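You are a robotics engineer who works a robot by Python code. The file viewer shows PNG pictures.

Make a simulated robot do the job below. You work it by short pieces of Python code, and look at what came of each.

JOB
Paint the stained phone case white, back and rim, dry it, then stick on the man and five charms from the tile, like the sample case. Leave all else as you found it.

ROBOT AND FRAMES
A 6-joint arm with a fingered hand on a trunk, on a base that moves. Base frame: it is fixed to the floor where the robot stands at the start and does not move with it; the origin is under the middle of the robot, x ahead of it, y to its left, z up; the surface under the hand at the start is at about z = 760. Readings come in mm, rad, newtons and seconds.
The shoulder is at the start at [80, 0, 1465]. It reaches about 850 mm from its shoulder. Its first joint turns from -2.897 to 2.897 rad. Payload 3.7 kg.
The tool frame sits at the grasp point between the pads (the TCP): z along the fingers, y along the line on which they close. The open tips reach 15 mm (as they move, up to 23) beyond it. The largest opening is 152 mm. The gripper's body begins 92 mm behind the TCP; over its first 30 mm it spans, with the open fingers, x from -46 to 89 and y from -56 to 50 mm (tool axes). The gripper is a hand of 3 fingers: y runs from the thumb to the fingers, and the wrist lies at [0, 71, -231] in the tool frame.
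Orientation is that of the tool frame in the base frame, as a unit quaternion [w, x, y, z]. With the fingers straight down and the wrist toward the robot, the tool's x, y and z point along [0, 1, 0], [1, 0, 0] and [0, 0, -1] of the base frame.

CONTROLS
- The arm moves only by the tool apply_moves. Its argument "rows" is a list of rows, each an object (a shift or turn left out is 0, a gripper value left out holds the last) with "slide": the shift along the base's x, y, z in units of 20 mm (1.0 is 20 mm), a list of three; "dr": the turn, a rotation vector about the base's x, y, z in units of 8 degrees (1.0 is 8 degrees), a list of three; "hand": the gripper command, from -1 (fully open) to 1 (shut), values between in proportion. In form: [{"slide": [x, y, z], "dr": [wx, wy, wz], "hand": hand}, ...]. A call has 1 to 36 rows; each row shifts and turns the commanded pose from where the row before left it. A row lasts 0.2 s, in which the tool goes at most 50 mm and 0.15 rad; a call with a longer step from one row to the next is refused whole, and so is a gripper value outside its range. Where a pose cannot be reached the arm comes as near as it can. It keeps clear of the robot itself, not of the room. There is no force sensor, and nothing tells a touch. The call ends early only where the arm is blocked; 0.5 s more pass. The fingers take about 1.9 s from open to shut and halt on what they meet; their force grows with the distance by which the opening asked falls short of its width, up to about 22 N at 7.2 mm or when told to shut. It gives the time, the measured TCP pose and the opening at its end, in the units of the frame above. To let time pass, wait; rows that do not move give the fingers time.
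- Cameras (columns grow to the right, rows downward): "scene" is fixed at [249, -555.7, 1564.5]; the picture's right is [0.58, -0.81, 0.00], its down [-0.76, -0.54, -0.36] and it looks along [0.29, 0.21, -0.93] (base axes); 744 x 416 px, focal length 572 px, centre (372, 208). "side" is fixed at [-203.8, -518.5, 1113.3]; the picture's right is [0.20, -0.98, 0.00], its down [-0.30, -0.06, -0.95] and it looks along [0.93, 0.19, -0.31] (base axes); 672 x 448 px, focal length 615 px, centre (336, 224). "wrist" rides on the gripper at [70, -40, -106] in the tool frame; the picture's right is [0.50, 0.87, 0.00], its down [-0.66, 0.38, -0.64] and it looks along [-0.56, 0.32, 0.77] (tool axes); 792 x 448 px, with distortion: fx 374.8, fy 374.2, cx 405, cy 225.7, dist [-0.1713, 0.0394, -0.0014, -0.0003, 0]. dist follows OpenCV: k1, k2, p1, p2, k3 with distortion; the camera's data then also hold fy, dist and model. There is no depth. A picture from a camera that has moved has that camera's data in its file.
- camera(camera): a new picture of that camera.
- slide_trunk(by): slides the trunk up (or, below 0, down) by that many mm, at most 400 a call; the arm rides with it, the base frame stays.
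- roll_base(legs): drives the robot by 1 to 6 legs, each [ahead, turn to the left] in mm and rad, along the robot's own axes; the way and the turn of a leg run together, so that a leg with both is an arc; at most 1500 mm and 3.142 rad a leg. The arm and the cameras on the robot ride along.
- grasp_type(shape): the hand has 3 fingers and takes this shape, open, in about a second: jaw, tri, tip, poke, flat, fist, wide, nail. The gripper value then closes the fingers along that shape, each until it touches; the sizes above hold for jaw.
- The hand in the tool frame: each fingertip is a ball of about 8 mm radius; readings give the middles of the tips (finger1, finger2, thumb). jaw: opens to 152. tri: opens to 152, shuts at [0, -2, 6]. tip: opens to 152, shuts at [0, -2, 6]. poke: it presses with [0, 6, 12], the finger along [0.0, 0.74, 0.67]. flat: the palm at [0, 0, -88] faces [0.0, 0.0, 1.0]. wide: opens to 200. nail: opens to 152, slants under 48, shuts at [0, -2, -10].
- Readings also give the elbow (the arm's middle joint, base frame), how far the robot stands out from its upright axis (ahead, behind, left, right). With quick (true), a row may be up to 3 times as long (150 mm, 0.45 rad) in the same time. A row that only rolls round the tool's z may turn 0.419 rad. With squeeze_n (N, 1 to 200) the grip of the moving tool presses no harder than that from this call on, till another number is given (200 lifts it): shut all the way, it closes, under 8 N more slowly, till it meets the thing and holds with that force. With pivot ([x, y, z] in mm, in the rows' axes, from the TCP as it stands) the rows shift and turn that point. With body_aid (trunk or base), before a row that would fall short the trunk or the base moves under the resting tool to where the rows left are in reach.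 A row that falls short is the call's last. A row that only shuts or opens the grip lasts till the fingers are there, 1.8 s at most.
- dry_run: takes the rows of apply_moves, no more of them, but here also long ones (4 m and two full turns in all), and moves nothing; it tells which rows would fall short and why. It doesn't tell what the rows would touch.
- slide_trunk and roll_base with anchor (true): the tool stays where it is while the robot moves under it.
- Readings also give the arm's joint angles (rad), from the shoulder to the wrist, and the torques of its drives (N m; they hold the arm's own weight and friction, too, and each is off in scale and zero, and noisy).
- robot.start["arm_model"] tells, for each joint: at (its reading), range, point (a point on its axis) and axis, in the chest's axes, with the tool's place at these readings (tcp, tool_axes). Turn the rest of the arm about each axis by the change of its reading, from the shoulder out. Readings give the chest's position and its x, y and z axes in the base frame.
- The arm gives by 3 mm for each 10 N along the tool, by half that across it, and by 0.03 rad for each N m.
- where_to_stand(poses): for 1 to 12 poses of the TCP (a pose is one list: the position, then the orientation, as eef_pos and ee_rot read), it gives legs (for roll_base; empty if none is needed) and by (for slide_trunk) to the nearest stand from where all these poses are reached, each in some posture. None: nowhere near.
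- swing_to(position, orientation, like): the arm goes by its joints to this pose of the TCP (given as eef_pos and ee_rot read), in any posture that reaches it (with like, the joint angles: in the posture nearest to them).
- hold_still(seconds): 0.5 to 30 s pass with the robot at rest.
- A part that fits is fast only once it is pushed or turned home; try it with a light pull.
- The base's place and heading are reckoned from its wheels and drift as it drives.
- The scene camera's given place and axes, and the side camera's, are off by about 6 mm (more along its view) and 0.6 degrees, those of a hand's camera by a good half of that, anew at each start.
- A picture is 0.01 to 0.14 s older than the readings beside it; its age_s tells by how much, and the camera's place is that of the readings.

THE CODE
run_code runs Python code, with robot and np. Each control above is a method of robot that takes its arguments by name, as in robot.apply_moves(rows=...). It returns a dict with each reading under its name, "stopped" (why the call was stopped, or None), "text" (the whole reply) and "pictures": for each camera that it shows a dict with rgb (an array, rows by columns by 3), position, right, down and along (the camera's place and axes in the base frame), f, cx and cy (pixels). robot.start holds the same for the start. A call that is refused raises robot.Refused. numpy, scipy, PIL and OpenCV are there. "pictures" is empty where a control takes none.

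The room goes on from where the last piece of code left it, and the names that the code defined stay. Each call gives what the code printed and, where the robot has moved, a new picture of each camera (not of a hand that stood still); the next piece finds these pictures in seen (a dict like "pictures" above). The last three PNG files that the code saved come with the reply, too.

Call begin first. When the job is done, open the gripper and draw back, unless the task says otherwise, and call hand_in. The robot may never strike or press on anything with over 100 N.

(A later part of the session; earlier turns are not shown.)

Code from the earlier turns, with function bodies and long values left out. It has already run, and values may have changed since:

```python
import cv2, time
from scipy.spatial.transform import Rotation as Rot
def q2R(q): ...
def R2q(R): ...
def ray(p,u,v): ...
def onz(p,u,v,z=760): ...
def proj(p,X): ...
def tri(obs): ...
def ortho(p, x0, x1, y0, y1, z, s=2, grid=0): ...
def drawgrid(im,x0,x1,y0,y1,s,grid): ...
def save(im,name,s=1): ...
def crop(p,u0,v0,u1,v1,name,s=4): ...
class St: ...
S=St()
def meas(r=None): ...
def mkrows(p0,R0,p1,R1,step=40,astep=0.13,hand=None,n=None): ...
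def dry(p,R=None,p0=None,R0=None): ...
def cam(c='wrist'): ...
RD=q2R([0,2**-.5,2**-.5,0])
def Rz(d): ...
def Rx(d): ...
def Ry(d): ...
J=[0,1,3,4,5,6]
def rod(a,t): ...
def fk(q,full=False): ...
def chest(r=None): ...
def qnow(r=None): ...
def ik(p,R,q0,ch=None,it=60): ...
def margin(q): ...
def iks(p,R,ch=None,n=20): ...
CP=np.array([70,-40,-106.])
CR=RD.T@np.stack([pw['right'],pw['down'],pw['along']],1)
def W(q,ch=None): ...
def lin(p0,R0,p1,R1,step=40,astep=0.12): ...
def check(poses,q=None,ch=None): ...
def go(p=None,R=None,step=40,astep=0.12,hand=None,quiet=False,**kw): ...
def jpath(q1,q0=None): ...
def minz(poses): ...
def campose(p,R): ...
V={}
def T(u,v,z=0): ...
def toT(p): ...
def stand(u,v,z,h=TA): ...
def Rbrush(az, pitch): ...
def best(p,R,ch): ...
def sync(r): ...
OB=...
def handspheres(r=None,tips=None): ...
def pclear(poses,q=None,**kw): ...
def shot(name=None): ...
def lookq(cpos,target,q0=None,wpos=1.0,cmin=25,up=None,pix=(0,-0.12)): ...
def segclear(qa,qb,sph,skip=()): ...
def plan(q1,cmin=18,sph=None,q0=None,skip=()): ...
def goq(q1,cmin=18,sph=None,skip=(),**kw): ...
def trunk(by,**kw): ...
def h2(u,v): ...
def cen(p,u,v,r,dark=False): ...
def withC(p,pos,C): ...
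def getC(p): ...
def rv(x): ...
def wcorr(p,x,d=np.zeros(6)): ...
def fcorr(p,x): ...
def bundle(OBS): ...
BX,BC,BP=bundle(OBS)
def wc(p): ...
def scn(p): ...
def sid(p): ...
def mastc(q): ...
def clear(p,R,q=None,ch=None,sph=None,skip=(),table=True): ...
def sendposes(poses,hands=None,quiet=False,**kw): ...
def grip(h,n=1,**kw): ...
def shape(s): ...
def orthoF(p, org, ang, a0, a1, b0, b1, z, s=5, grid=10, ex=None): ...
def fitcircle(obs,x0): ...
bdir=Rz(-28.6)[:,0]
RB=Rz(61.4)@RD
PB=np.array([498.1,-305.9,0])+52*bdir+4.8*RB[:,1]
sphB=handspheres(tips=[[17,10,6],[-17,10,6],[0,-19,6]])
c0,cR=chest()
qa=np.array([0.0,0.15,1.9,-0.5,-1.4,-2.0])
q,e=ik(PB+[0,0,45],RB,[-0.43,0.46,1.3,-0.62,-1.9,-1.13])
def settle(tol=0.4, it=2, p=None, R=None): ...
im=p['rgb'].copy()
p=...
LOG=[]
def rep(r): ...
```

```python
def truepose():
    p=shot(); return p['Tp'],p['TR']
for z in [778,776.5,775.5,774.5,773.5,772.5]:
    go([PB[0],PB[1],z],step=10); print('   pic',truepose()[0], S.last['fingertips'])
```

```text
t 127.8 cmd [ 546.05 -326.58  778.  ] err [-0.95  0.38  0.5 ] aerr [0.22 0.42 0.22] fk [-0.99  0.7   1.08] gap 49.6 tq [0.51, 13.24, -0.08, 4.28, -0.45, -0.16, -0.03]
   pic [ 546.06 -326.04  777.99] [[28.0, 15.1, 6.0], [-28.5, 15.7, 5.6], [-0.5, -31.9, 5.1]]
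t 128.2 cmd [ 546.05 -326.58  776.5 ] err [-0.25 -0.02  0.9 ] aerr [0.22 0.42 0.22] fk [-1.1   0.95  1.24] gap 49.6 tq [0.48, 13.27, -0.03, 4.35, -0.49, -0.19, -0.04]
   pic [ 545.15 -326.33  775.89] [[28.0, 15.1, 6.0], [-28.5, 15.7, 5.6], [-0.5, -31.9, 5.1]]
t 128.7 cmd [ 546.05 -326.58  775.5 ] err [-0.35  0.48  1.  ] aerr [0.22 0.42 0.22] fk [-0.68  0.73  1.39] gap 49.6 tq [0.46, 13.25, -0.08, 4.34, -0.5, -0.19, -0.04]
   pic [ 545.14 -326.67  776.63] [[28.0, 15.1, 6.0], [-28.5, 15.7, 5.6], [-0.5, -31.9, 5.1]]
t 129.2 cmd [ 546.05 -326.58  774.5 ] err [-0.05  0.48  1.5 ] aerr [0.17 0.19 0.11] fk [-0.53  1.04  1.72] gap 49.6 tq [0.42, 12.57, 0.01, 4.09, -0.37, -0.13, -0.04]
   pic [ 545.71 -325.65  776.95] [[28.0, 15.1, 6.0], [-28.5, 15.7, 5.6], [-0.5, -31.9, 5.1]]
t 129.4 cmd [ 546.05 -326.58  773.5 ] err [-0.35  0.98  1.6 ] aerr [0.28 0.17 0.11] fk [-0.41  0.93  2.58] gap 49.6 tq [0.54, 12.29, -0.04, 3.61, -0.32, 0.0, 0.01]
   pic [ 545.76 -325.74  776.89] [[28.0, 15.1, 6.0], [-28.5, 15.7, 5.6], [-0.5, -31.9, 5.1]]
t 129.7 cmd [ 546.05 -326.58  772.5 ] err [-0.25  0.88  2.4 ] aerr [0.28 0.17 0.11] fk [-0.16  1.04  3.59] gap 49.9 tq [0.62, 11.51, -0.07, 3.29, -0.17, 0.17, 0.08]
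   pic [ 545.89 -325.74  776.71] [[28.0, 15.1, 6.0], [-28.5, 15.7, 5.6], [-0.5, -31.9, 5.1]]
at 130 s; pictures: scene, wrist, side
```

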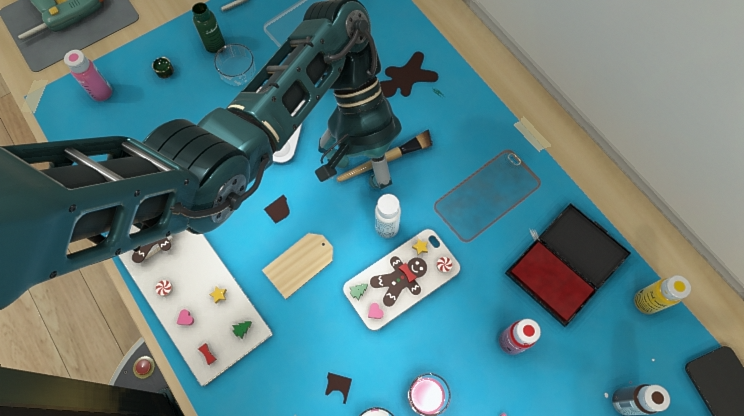

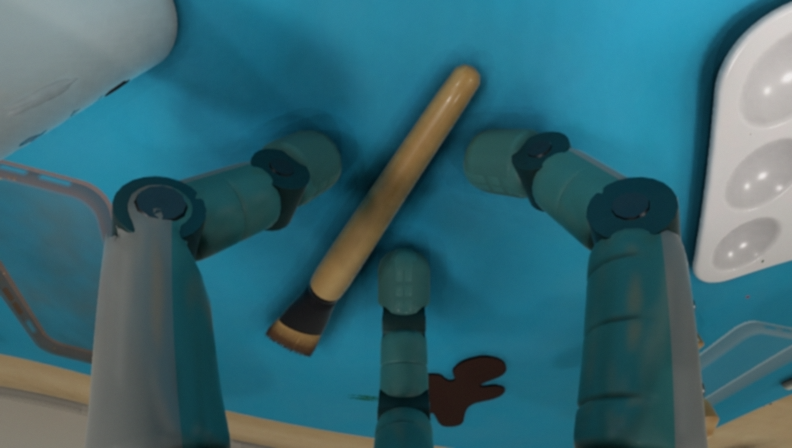

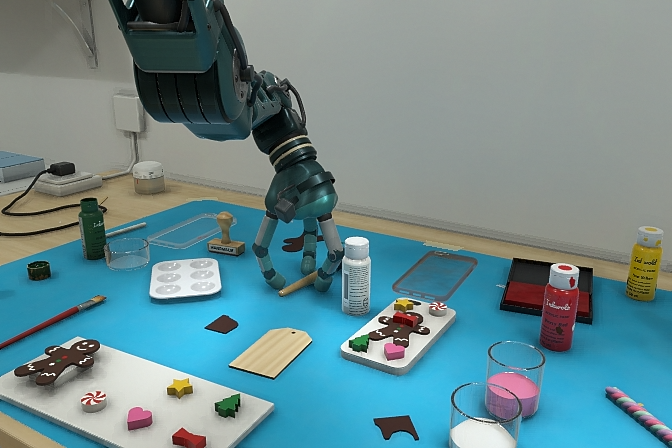

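```python
go([PB[0],PB[1],775.3])
grip(0.6); grip(1.0,squeeze_n=16); r=robot.hold_still(seconds=0.6); S.last=r; print(r['finger_gap'],r['fingertips'],r['joint torques'])
shot('bg0')
go([PB[0],PB[1],783],step=5); go([PB[0],PB[1],810],step=10); print(S.last['fingertips'])
shot('bg1'); save(np.vstack([V['bg0']['rgb'],V['bg1']['rgb']]),'a.png',1.5)
```

```text
t 130.2 cmd [ 546.05 -326.58  775.3 ] err [-0.25  0.98  0.2 ] aerr [0.31 0.28 0.22] fk [0.42 1.15 1.53] gap 50.7 tq [0.09, 12.72, 0.01, 4.13, -0.6, -0.27, -0.04]
0.6 gap 28.6 [[19.1, 10.5, 6.3], [-19.0, 10.6, 6.7], [-0.5, -22.6, 5.3]] [545.7, -327.6, 777.4]
1.0 gap 10.5 [[9.3, 5.5, 7.4], [-8.8, 5.1, 7.3], [0.6, -21.1, 6.5]] [545.9, -327.4, 777.9]
9.7 [[6.0, 4.2, 5.0], [-6.8, 3.7, 6.4], [-0.7, -19.3, 6.8]] [0.34, 12.01, 0.0, 4.17, -0.31, -0.27, -0.13]
t 133.8 cmd [ 546.05 -326.58  783.  ] err [-0.55  0.58  0.8 ] aerr [0.22 0.42 0.11] fk [-0.34  0.86  0.87] gap 9.2 tq [0.85, 12.64, -0.08, 4.28, -0.55, -0.25, -0.07]
t 134.8 cmd [ 546.05 -326.58  810.  ] err [-0.45  0.18  1.1 ] aerr [0.08 0.33 0.11] fk [-1.63  0.63  1.4 ] gap 9.1 tq [0.78, 12.54, 0.02, 4.31, -0.52, -0.18, -0.09]
[[6.2, 3.2, 5.5], [-6.8, 3.7, 6.4], [-0.4, -15.7, 6.1]]
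at 135 s; pictures: scene, wrist, side, a.png
```

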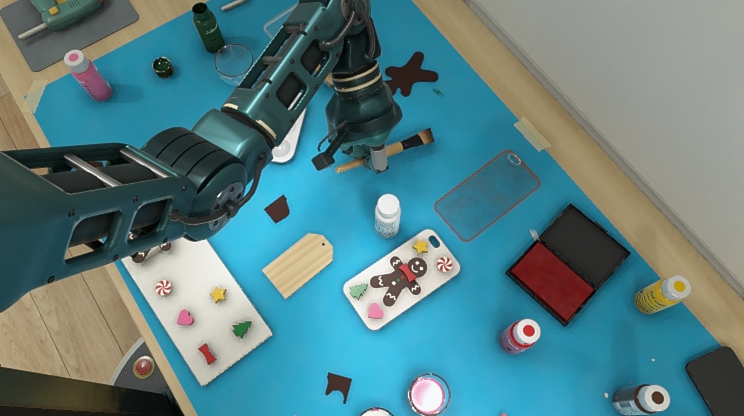

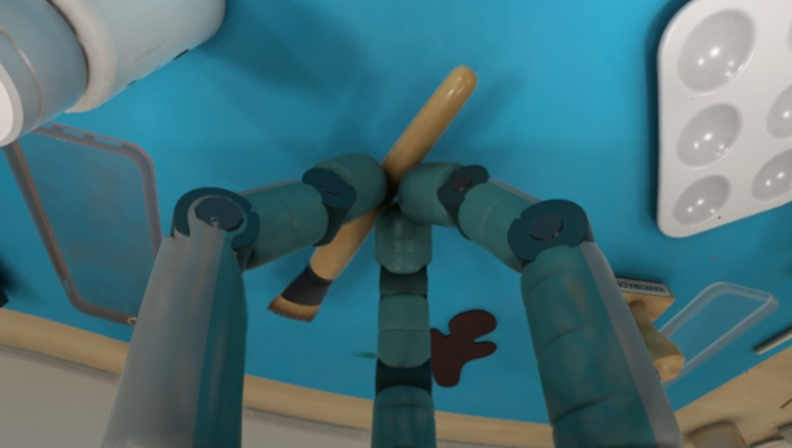

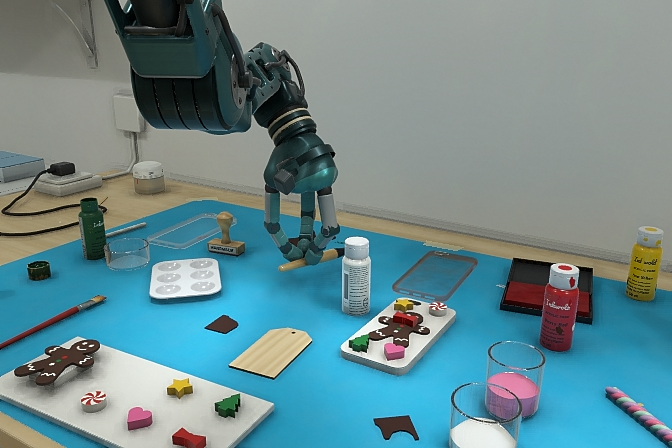

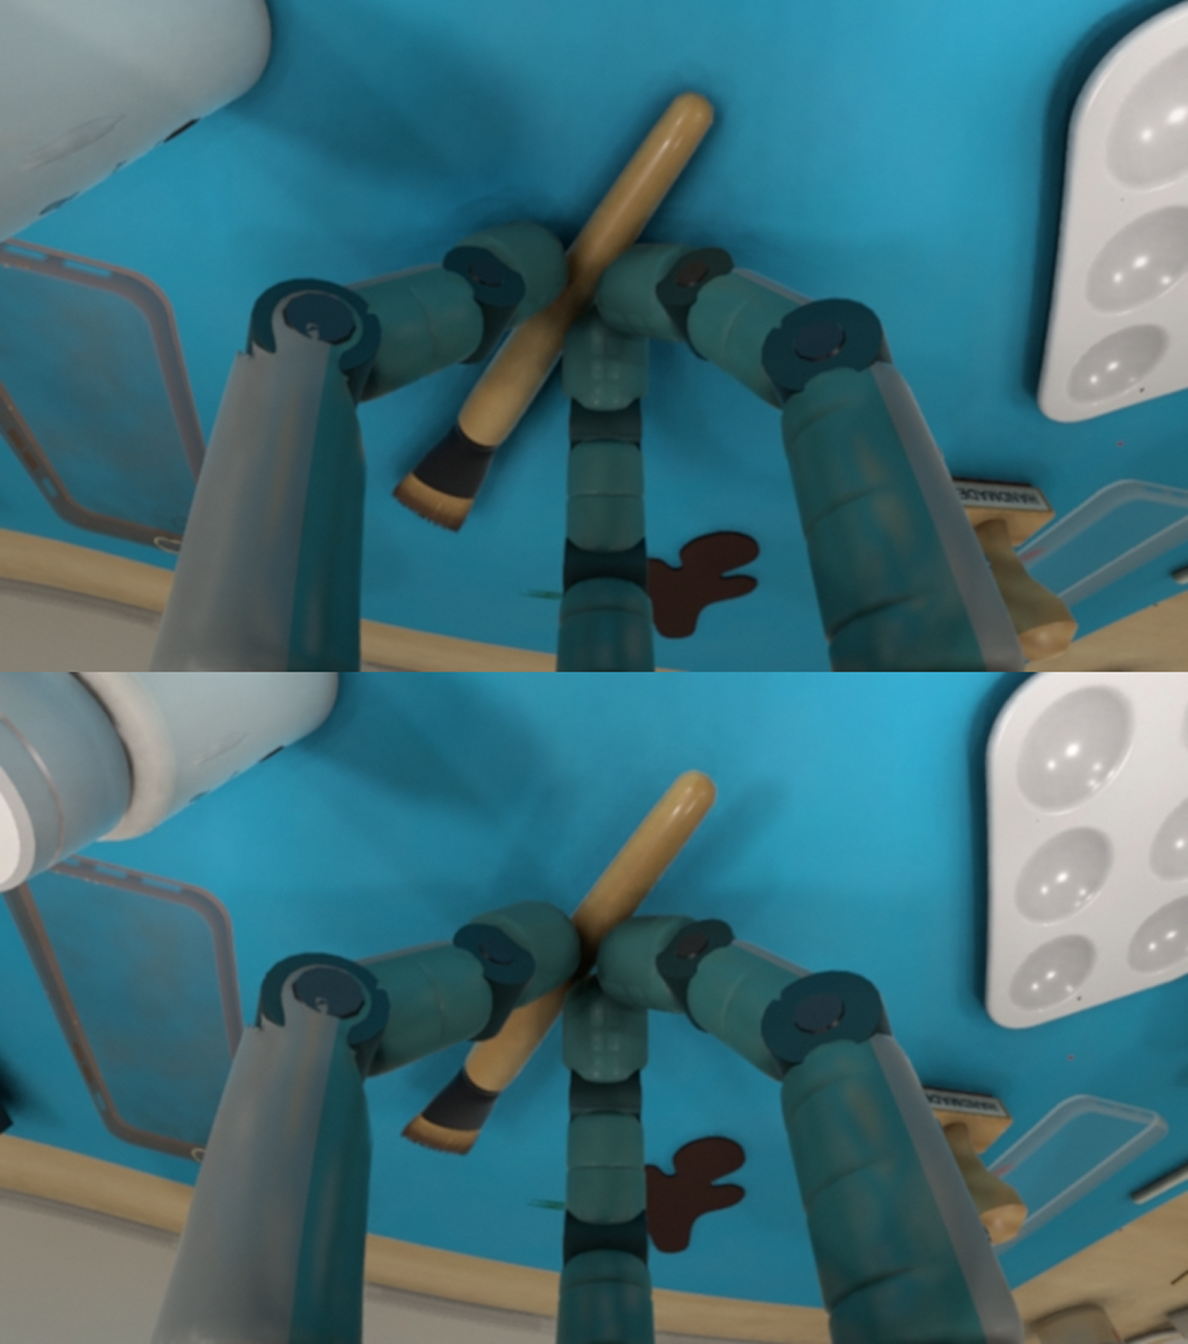

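```python
go([PB[0],PB[1],790],step=10); print(S.last['fingertips'])
go([PB[0],PB[1],780],step=4); print(S.last['fingertips'])
go([PB[0],PB[1],778],step=4)
grip(0.75); grip(0.45)
go([PB[0],PB[1],815],step=15)
shot('b2')
```

```text
t 135.6 cmd [ 546.05 -326.58  790.  ] err [-0.25 -0.62  2.4 ] aerr [0.11 0.44 0.22] fk [-1.12 -0.    1.15] gap 9.1 tq [0.52, 12.13, -0.04, 4.58, -0.48, -0.15, -0.03]
[[6.2, 3.2, 5.5], [-6.8, 3.7, 6.4], [-0.4, -15.7, 6.1]]
t 136.5 cmd [ 546.05 -326.58  780.  ] err [-2.15 -1.72  2.1 ] aerr [0.28 0.17 0.22] fk [-1.14 -0.14  2.26] gap 8.2 tq [0.58, 12.59, 0.02, 4.31, -0.57, -0.26, -0.04]
[[6.2, 2.4, 6.0], [-6.8, 3.7, 6.4], [-0.3, -13.9, 4.9]]
t 137.2 cmd [ 546.05 -326.58  778.  ] err [-1.95 -1.62  3.7 ] aerr [0.2  0.3  0.22] fk [-0.65  1.01  4.04] gap 7.7 tq [0.41, 11.43, -0.01, 3.31, -0.3, 0.05, 0.02]
0.75 gap 18.5 [[14.8, 8.5, 6.8], [-14.7, 9.3, 6.5], [0.3, -19.9, 7.3]] [545.5, -328.5, 779.5]
0.45 gap 41.0 [[24.7, 14.2, 6.8], [-25.2, 14.5, 5.9], [-0.6, -28.3, 6.4]] [545.6, -326.7, 779.2]
t 139.9 cmd [ 546.05 -326.58  815.  ] err [-1.35  0.38  1.3 ] aerr [0.28 0.17 0.11] fk [-0.77  0.83  1.01] gap 41.3 tq [0.6, 12.65, -0.1, 4.26, -0.52, -0.19, -0.08]
at 140 s; pictures: scene, wrist, side
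```

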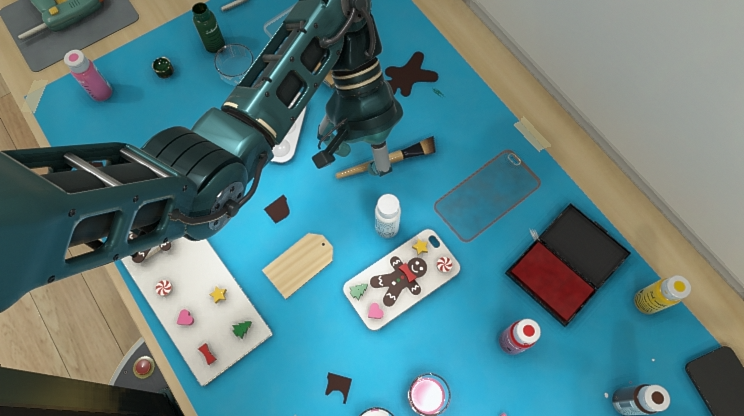

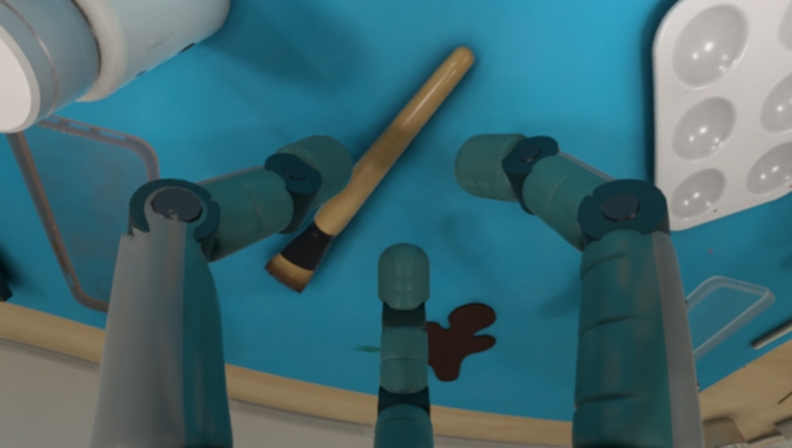

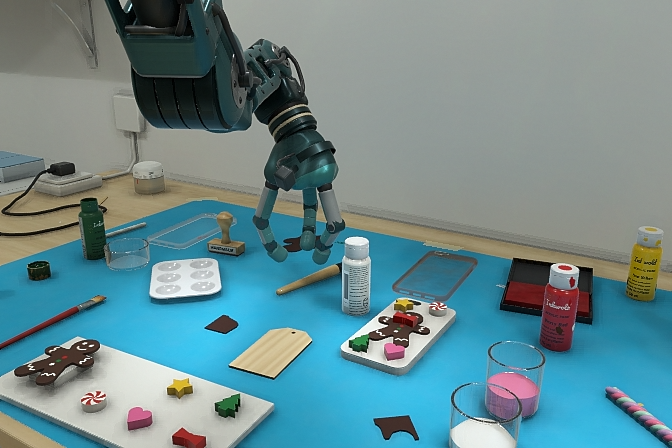

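```python
trunk(75)
OPEN=handspheres(tips=[[73,42,6],[-73,42,6],[0,-84,6]])
print(clear(S.p,S.R,qnow(),sph=OPEN))
shape('nail'); ims=[]
for h in [0.4,0.6,0.8,1.0]:
    grip(h); r=robot.hold_still(seconds=0.5); print('   ',r['finger_gap'],r['fingertips'])
    w=cam()['rgb'][60:330,200:610]; s=cam('side')['rgb'][90:225,220:400]
    ims.append(np.vstack([cv2.resize(w,(410,270)),cv2.resize(s,(410,308),interpolation=cv2.INTER_CUBIC)]))
save(np.hstack(ims),'a.png')
```

```text
trunk [58.2, -270.7, 1424.6] [545.3, -326.3, 890.2] None
(21.3, 'white', 14)
nail 141.0 [[71.9, 41.2, 6.5], [-72.2, 41.4, 7.1], [0.4, -83.2, 5.7]]
0.4 gap 43.0 [[25.0, 13.6, -10.5], [-25.2, 14.7, -10.8], [-0.1, -31.8, -10.3]] [545.2, -326.3, 890.5]
    47.3 [[27.1, 14.8, -10.0], [-26.7, 15.1, -10.2], [-0.1, -31.8, -10.3]]
0.6 gap 28.3 [[18.9, 10.5, -10.0], [-19.1, 10.6, -10.3], [-0.1, -23.5, -9.4]] [545.2, -326.3, 890.5]
    29.8 [[20.3, 11.5, -9.8], [-19.2, 12.1, -10.3], [-0.1, -23.5, -9.4]]
0.8 gap 14.4 [[12.9, 7.6, -9.8], [-13.8, 7.1, -10.3], [0.1, -15.6, -9.0]] [545.2, -326.3, 890.5]
    14.9 [[13.9, 7.1, -9.5], [-14.1, 8.4, -10.0], [0.1, -15.6, -9.0]]
1.0 gap 0.0 [[5.3, 3.5, -10.4], [-5.4, 4.1, -10.1], [-0.1, -6.5, -10.0]] [545.2, -326.3, 890.5]
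    0.0 [[5.3, 3.5, -10.4], [-5.4, 4.1, -10.1], [-0.1, -6.5, -10.0]]
at 151 s; pictures: scene, wrist, side, a.png
```

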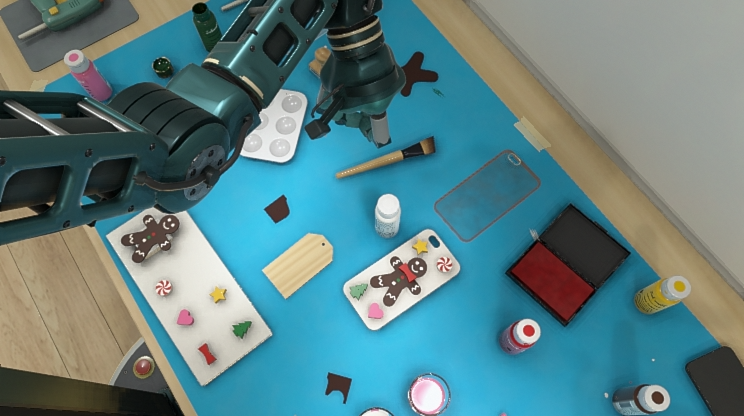

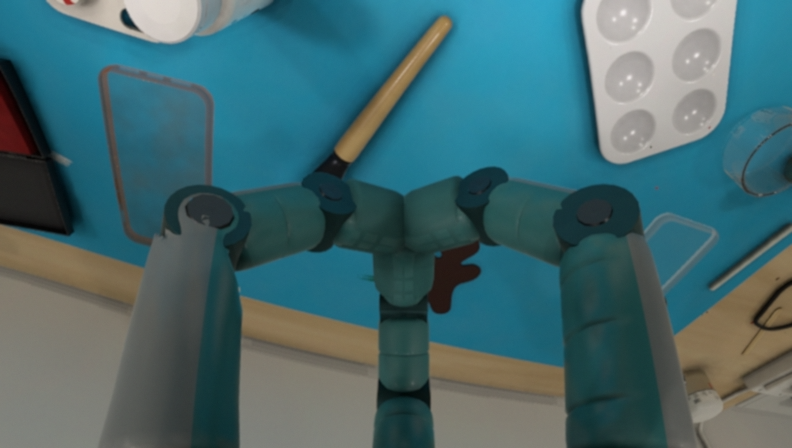

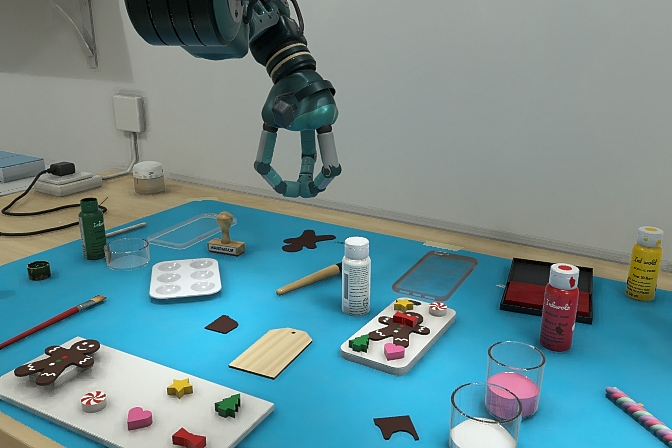

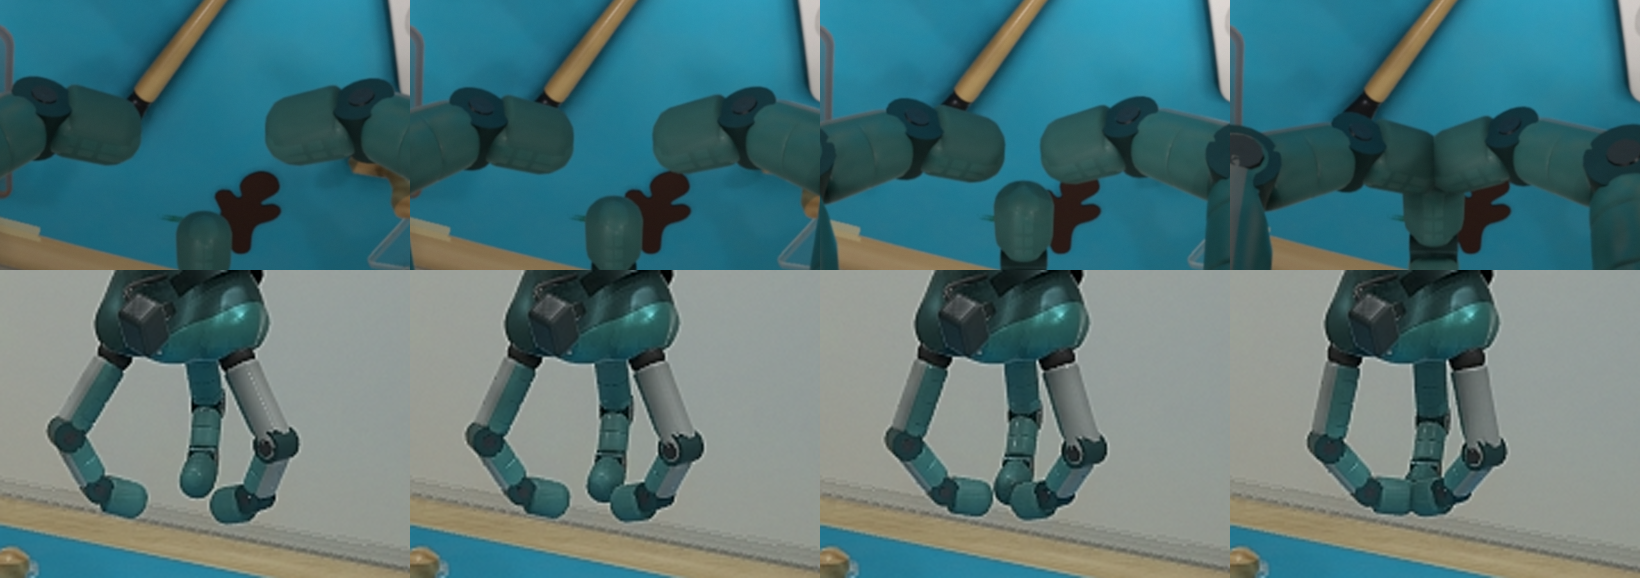

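```python
grip(0.45)
def brushaxis(p,org,ang,a0=8,a1=100):
    s=4; im=orthoF(p,org,ang,a0,a1,-22,22,767,s,0).astype(float)
    m=(im[...,0]>im[...,2]+15)&(im[...,0]>60)
    aa=a1-np.arange(m.shape[0])/s; bb=22-np.arange(m.shape[1])/s
    ok=m.sum(1)>20; c=(m*bb).sum(1)[ok]/m.sum(1)[ok]
    k,b=np.polyfit(aa[ok],c,1)
    return np.degrees(np.arctan(k))+ang, np.array([org[0],org[1],0])+Rz(ang)@[0,b,0], m.sum(1)[ok][[5,-5]]/s
ang,org,w=brushaxis(wc(V['b2']),[498.1,-305.9],-33); print(ang,org,w)
save(orthoF(wc(V['b2']),org,ang,-10,180,-25,25,767,5),'o.png')
bdir2=Rz(ang)[:,0]; RB2=Rz(90+ang)@RD
PB2=org+60*bdir2+5.5*RB2[:,1]
trunk(-70)
go([PB2[0],PB2[1],800],RB2,step=10)
for z in [785,775,770]: go([PB2[0],PB2[1],z],step=10)
```

```text
0.45 gap 45.3 [[25.2, 13.8, -10.6], [-25.2, 13.2, -9.6], [0.0, -29.2, -9.8]] [545.2, -326.3, 890.5]
-34.65793551244698 [ 501.32 -300.94    0.  ] [15.    8.75]
trunk [57.9, -270.3, 1354.5] [545.6, -327.1, 822.0] None
t 154.7 cmd [ 553.8  -330.54  800.  ] err [ 0.2   0.24 -0.5 ] aerr [-0.14 -0.08 -0.15] fk [ 0.32  0.52 -1.11] gap 39.7 tq [0.12, 13.73, -0.07, 4.22, -0.46, -0.19, -0.03]
t 155.4 cmd [ 553.8  -330.54  785.  ] err [-0.8   0.44 -1.7 ] aerr [-0.14 -0.08 -0.  ] fk [-0.44 -0.53 -1.67] gap 39.7 tq [0.55, 13.47, 0.01, 4.58, -0.47, -0.32, -0.07]
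t 156.1 cmd [ 553.8  -330.54  775.  ] err [-1.3   0.84 -0.2 ] aerr [-0.14 -0.08 -0.  ] fk [-0.94 -0.57 -0.77] gap 39.7 tq [0.63, 13.25, 0.0, 4.54, -0.53, -0.4, -0.12]
t 156.7 cmd [ 553.8  -330.54  770.  ] err [ 0.1   0.04 -1.7 ] aerr [-0.14 -0.08 -0.  ] fk [-1.12 -0.52 -1.68] gap 39.7 tq [-0.02, 12.84, -0.06, 4.44, -0.44, -0.39, -0.03]
at 157 s; pictures: scene, wrist, side, o.png
```

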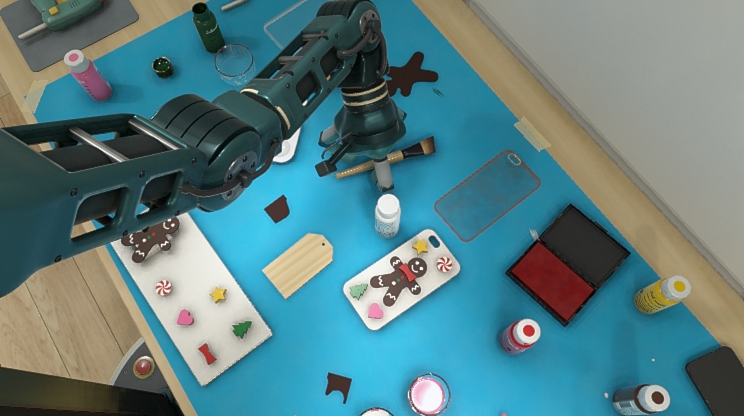

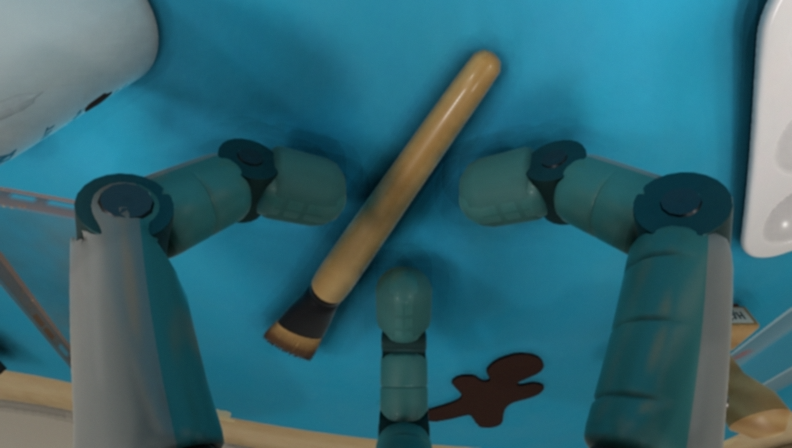

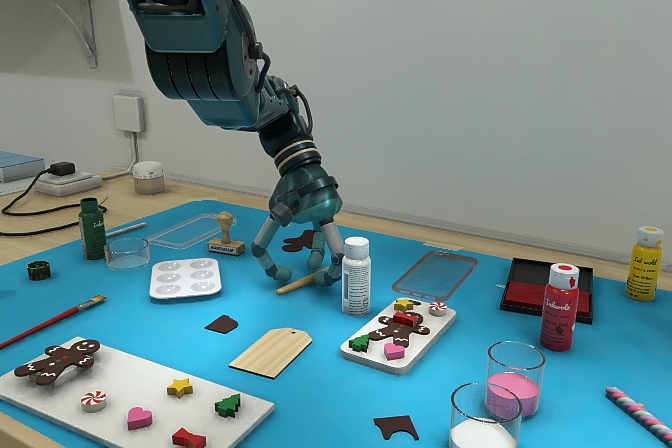

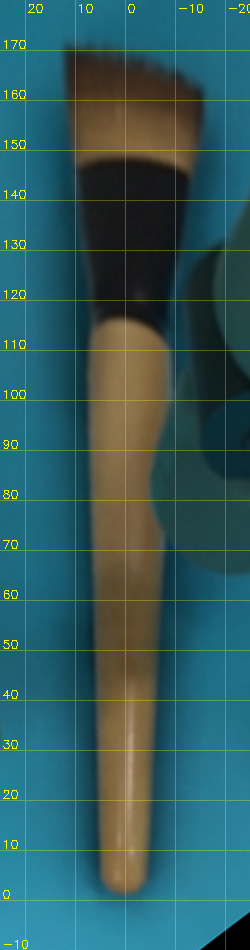

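```python
def tq(r=None): return np.array((r or S.last)['joint torques'])[J]
def Jv(off=np.zeros(3)):
    cp,cR=chest(); x,R,P,A=fk(qnow(),True); x=x+R@off
    return cR@(np.cross(A,x-P).T)/1000
SIG=np.array([0.25,0.35,0.18,0.05,0.05,0.04])
def force(t0,d=(0,0,1),off=np.zeros(3),t=None):
    a=-(np.array(d,float)@Jv(off))/SIG; b=((tq() if t is None else t)-t0)/SIG
    return float(a@b/(a@a))
def touchdown(zmin,step=1.0,thr=1.5,off=np.zeros(3),verbose=True):
    T0=[tq()]
    while S.p[2]-step>=zmin-1e-6:
        go(S.p-[0,0,step],quiet=True)
        f=force(np.mean(T0[-3:],0),off=off)
        if verbose: print(f'z {S.p[2]:.1f} meas {S.last["eef_pos"][2]} fk {W(qnow())[0][2]:.1f} F {f:.2f}',tq())
        if f>thr: return True
        if f<thr/3: T0.append(tq())
    return False
touchdown(755,1.0,2.0)
```

```text
z 769.0 meas 768.2 fk 768.0 F 0.10 [ 0.48 13.84  4.11 -0.46 -0.26 -0.03]
z 768.0 meas 766.5 fk 766.4 F 0.20 [ 0.47 13.83  4.1  -0.45 -0.24 -0.03]
z 767.0 meas 765.7 fk 765.6 F -0.82 [ 0.5  13.1   4.49 -0.52 -0.41 -0.11]
z 766.0 meas 764.3 fk 764.3 F 0.12 [ 0.48 13.97  4.12 -0.46 -0.26 -0.05]
z 765.0 meas 764.0 fk 763.1 F 0.30 [ 0.47 13.99  4.01 -0.45 -0.27 -0.03]
z 764.0 meas 762.8 fk 761.8 F 0.11 [ 0.44 13.96  4.16 -0.45 -0.28 -0.05]
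z 763.0 meas 762.7 fk 761.8 F 0.29 [ 0.4  14.03  3.92 -0.45 -0.25 -0.02]
z 762.0 meas 760.1 fk 761.0 F -0.32 [ 0.49 14.03  4.21 -0.45 -0.28 -0.04]
z 761.0 meas 759.0 fk 759.1 F 0.11 [ 0.5  13.99  4.01 -0.47 -0.25 -0.04]
z 760.0 meas 758.6 fk 758.5 F 1.96 [ 0.41 13.38  3.74 -0.34 -0.12 -0.01]
z 759.0 meas 758.1 fk 758.5 F 2.56 [ 0.48 13.12  3.44 -0.32 -0.14 -0.01]
at 162 s; pictures: scene, wrist, side
```

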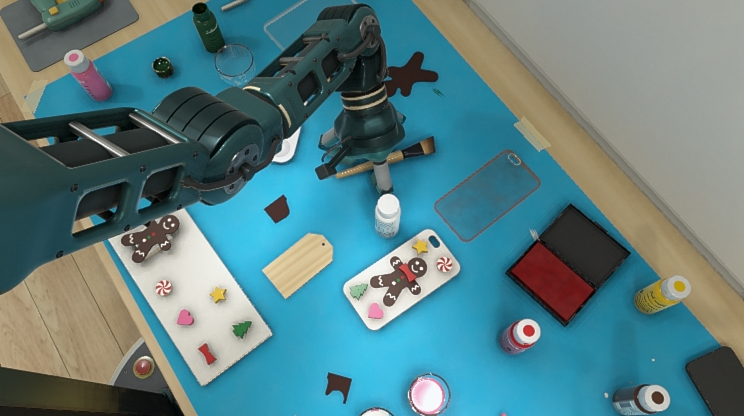

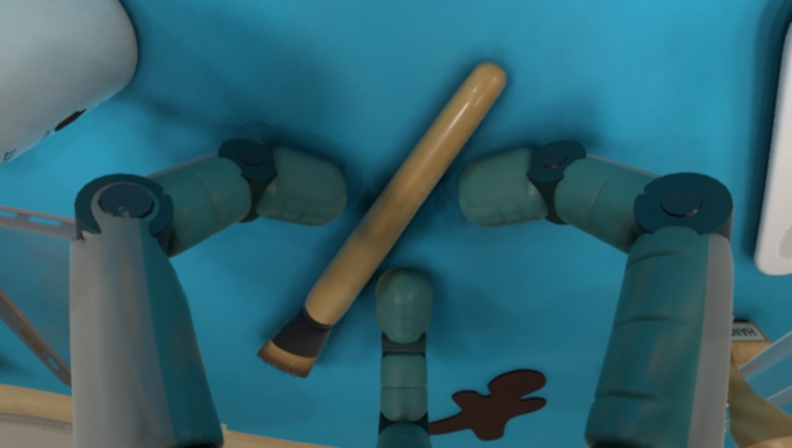

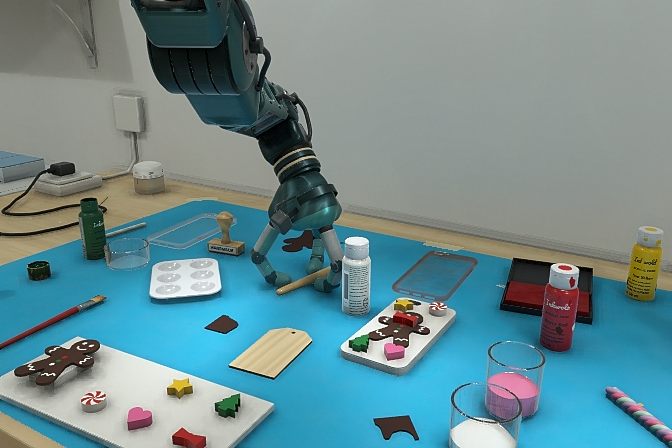

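```python
grip(1.0,squeeze_n=5)
def hold(t=0.5,pr=True):
    r=robot.hold_still(seconds=t); S.last=r
    if pr: print('hold',r['t'],r['finger_gap'],r['fingertips'],r['eef_pos'],r['joint torques'])
hold();hold(); shot('bg2')
go(S.p+[0,0,8],step=8); hold(); go(S.p+[0,0,16],step=8); hold(1); shot('bg3')
save(np.vstack([V['bg2']['rgb'],V['bg3']['rgb']]),'a.png',1.5)
crop({'rgb':cam('side')['rgb']},230,190,400,320,'s.png',6)
```

```text
1.0 gap 19.1 [[14.6, 7.9, -10.3], [-13.7, 7.9, -9.9], [0.1, -18.0, -10.2]] [553.1, -330.7, 757.8]
hold 163.9 16.0 [[11.2, 6.3, -10.6], [-12.0, 7.3, -10.5], [0.2, -20.9, -9.9]] [553.3, -330.5, 757.8] [0.81, 13.28, -0.02, 3.45, -0.42, -0.14, -0.02]
hold 164.4 15.8 [[10.3, 5.7, -11.4], [-11.2, 6.5, -11.2], [-0.1, -18.0, -10.1]] [552.9, -330.8, 758.2] [0.38, 13.62, -0.08, 3.99, -0.41, -0.06, 0.0]
t 165.1 cmd [ 553.8  -330.54  767.  ] err [ 0.7   0.74 -2.1 ] aerr [-0.14 -0.08 -0.  ] fk [-0.77 -0.46 -1.82] gap 15.1 tq [0.47, 13.77, -0.05, 3.98, -0.5, -0.23, -0.07]
hold 165.6 14.4 [[10.3, 5.7, -11.4], [-10.6, 5.4, -10.0], [-0.1, -18.0, -10.1]] [554.5, -329.8, 764.7] [0.54, 13.93, -0.07, 4.17, -0.51, -0.32, -0.06]
t 166.5 cmd [ 553.8  -330.54  783.  ] err [-2.3  -1.36 -1.6 ] aerr [-0.14 -0.08 -0.  ] fk [-0.9  -1.6  -1.37] gap 14.3 tq [0.72, 13.91, -0.06, 4.15, -0.47, -0.21, -0.03]
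hold 167.5 14.3 [[10.3, 5.7, -11.4], [-10.6, 5.4, -10.0], [-0.1, -18.0, -10.1]] [551.7, -331.8, 781.3] [0.5, 13.46, 0.0, 4.39, -0.52, -0.3, -0.06]
at 167 s; pictures: scene, wrist, side, a.png, s.png
```

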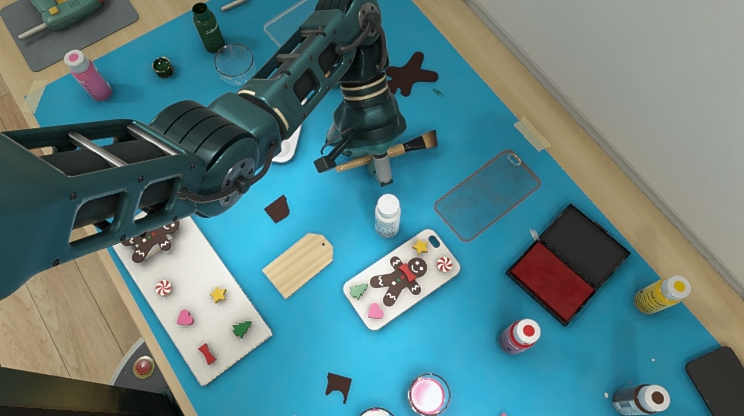

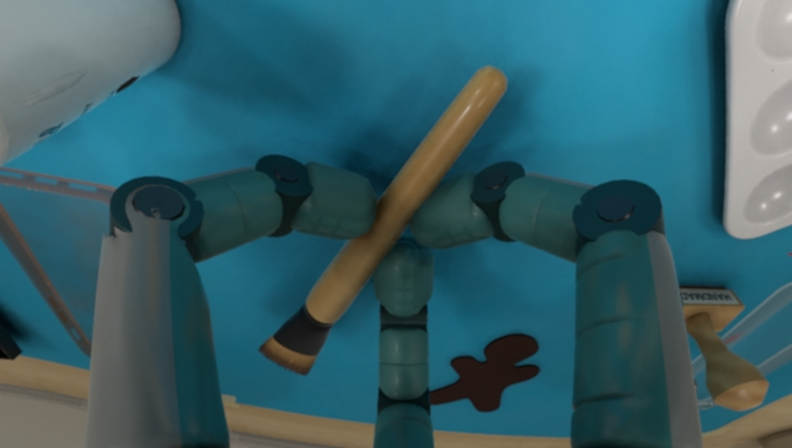

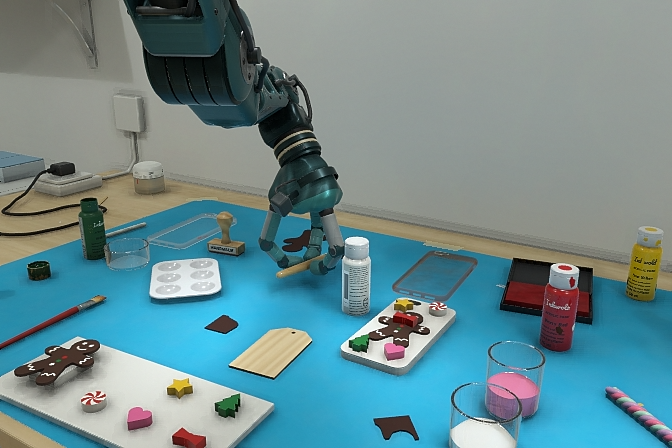

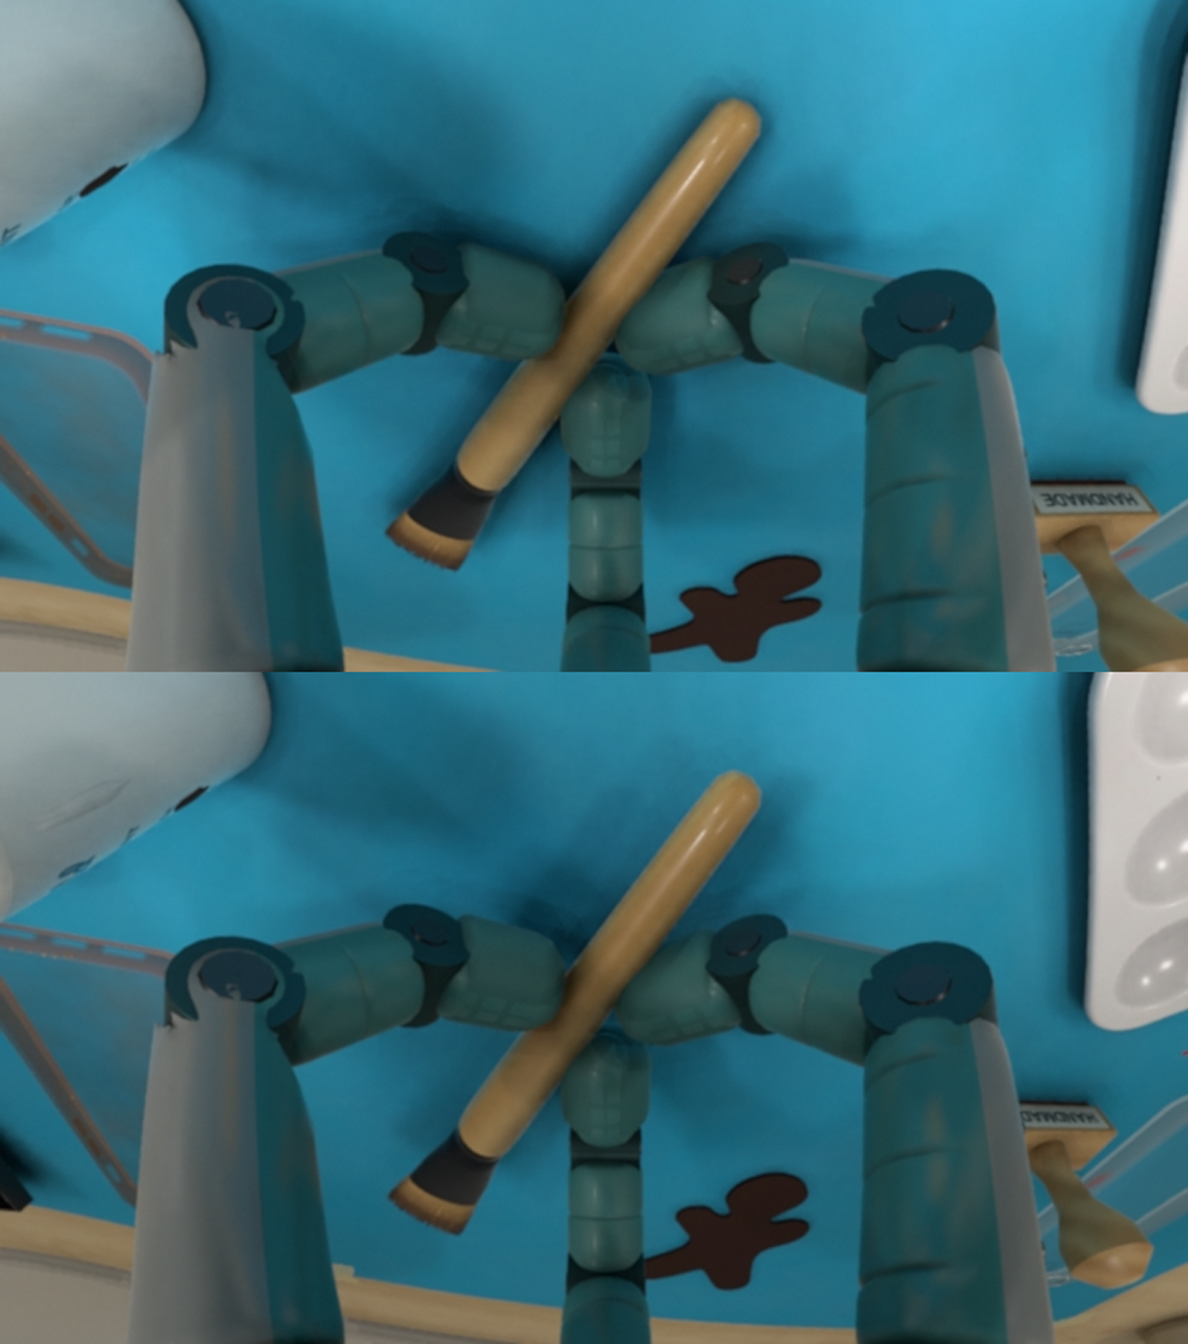

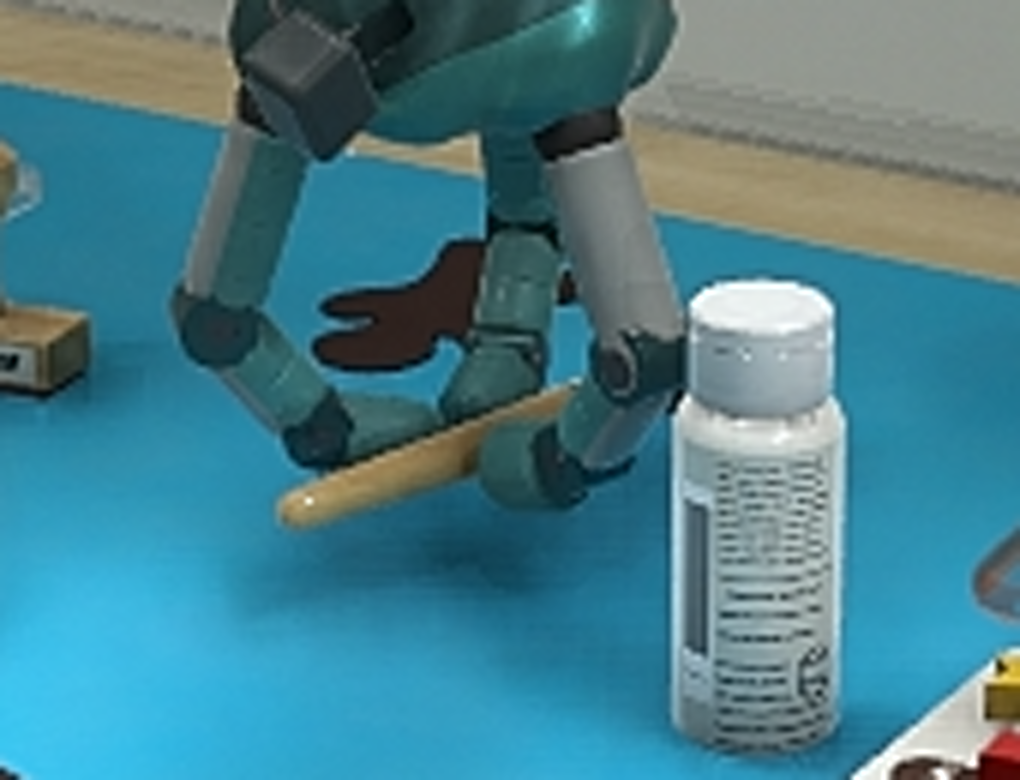

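```python
go([S.p[0],S.p[1],767],step=8)
def bpix(p,box=(240,320,340,400)):
    im=p['rgb'].astype(float); u0,v0,u1,v1=box; a=im[v0:v1,u0:u1]
    m=(a[...,0]>a[...,2]+8); y,x=np.nonzero(m); return np.array([x.mean()+u0,y.mean()+v0,m.sum()])
def hpix(p): return bpix(p,(440,40,540,130))
p=shot(); print(bpix(p),hpix(p))
for n in [8,11]:
    grip(1.0,squeeze_n=n); hold(1.5); p=shot(); print(bpix(p),hpix(p)); hold(2); p=shot(); print(bpix(p),hpix(p))
```

```text
t 168.4 cmd [ 553.8  -330.54  767.  ] err [-0.5   0.04 -1.2 ] aerr [-0.14 -0.08 -0.  ] fk [-0.48 -0.18 -0.71] gap 14.3 tq [0.71, 13.07, -0.07, 4.5, -0.54, -0.39, -0.09]
[ 290.89  353.09 1022.  ] [ 474.4   101.09 2380.  ]
1.0 gap 14.4 [[9.6, 5.4, -11.0], [-10.2, 6.7, -10.8], [-0.1, -18.0, -10.1]] [553.1, -330.6, 765.9]
hold 170.6 14.1 [[9.1, 5.3, -10.8], [-10.2, 6.7, -10.8], [-0.1, -18.0, -10.1]] [553.1, -330.6, 765.8] [0.46, 13.54, -0.02, 4.21, -0.51, -0.32, -0.06]
[ 291.56  353.17 1051.  ] [ 474.69  101.57 2361.  ]
hold 172.6 13.5 [[9.1, 5.3, -10.8], [-10.2, 6.7, -10.8], [-0.1, -18.0, -10.1]] [553.1, -330.6, 765.8] [0.47, 13.58, -0.08, 4.28, -0.52, -0.31, -0.06]
[ 291.25  352.8  1007.  ] [ 474.42  101.41 2364.  ]
1.0 gap 13.5 [[9.1, 5.3, -10.8], [-10.2, 6.7, -10.8], [0.0, -17.7, -9.3]] [553.1, -330.6, 765.8]
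hold 174.8 13.7 [[9.1, 5.3, -10.8], [-10.2, 6.7, -10.8], [0.0, -17.7, -9.3]] [553.1, -330.6, 765.8] [0.45, 13.7, -0.04, 4.25, -0.51, -0.32, -0.07]
[ 291.98  353.15 1057.  ] [ 475.08  101.89 2353.  ]
hold 176.8 13.3 [[9.1, 5.3, -10.8], [-10.2, 6.7, -10.8], [0.0, -17.7, -9.3]] [553.1, -330.6, 765.8] [0.52, 13.59, -0.06, 4.24, -0.51, -0.31, -0.06]
[ 291.11  352.41 1008.  ] [ 475.3   101.86 2362.  ]
at 177 s; pictures: scene, wrist, side
```

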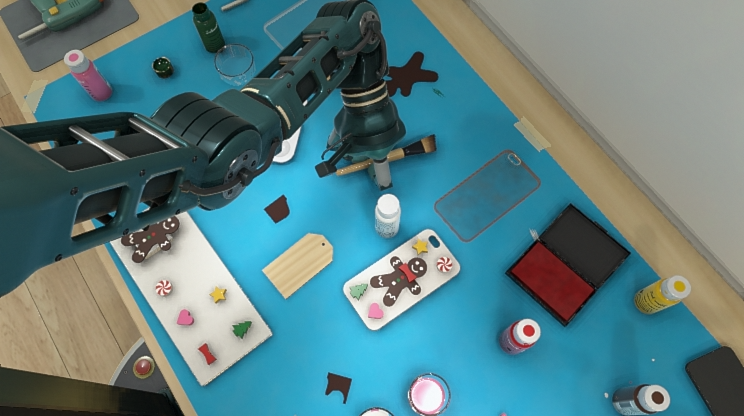

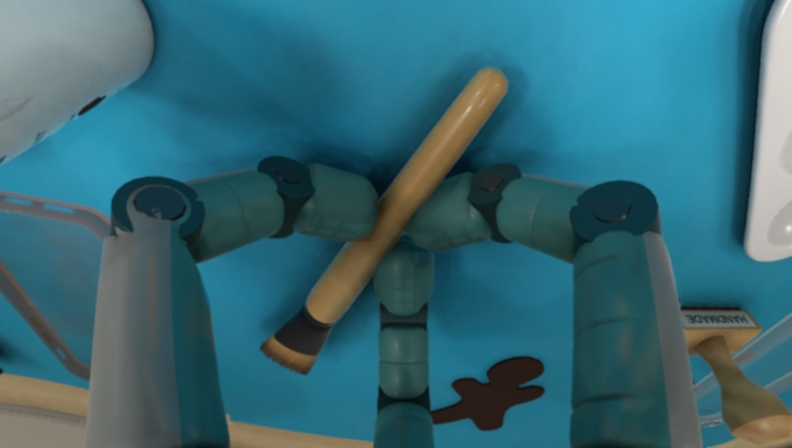

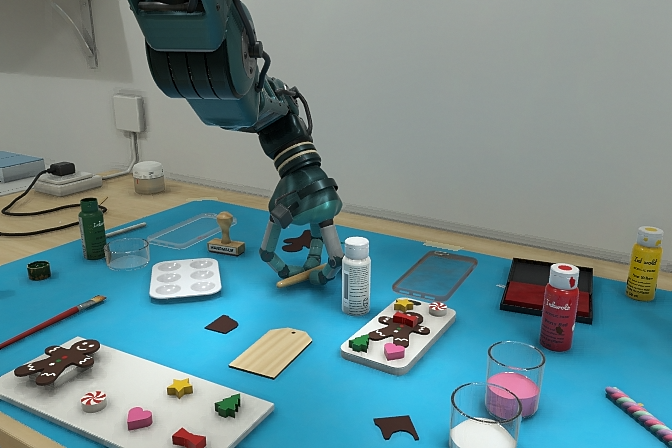

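```python
p=wc(shot('bg4')); crop(V['bg4'],240,290,360,390,'a.png',8)
pp=wc(V['bg2'])
for n,uv,z in [('long',(305.5,379.5),770),('short',(257.5,355),769.5),('end',(499,65),765)]:
    X=onz(pp,*uv,z); print(n,pp['TR'].T@(X-pp['Tp']))
# case outline fit
def rrect(L,Wd,r,n=200):
    P=[]
    for cx,cy,a0 in [(L/2-r,Wd/2-r,0),(-L/2+r,Wd/2-r,90),(-L/2+r,-Wd/2+r,180),(L/2-r,-Wd/2+r,270)]:
        for a in np.radians(np.linspace(a0,a0+90,8)): P.append([cx+r*np.cos(a),cy+r*np.sin(a)])
    return np.array(P)
save(np.hstack([orthoF(BC['c1'],[610.3,-507],-16,-90,90,-50,50,770,6),orthoF(BC['c2'],[427,-474],-20,-90,90,-50,50,770,6)]),'o.png')
```

```text
long [-110.88    6.34  -11.12]
short [-101.6   -21.51  -10.52]
end [58.31 -5.07 -6.53]
at 177 s; pictures: a.png, o.png
```

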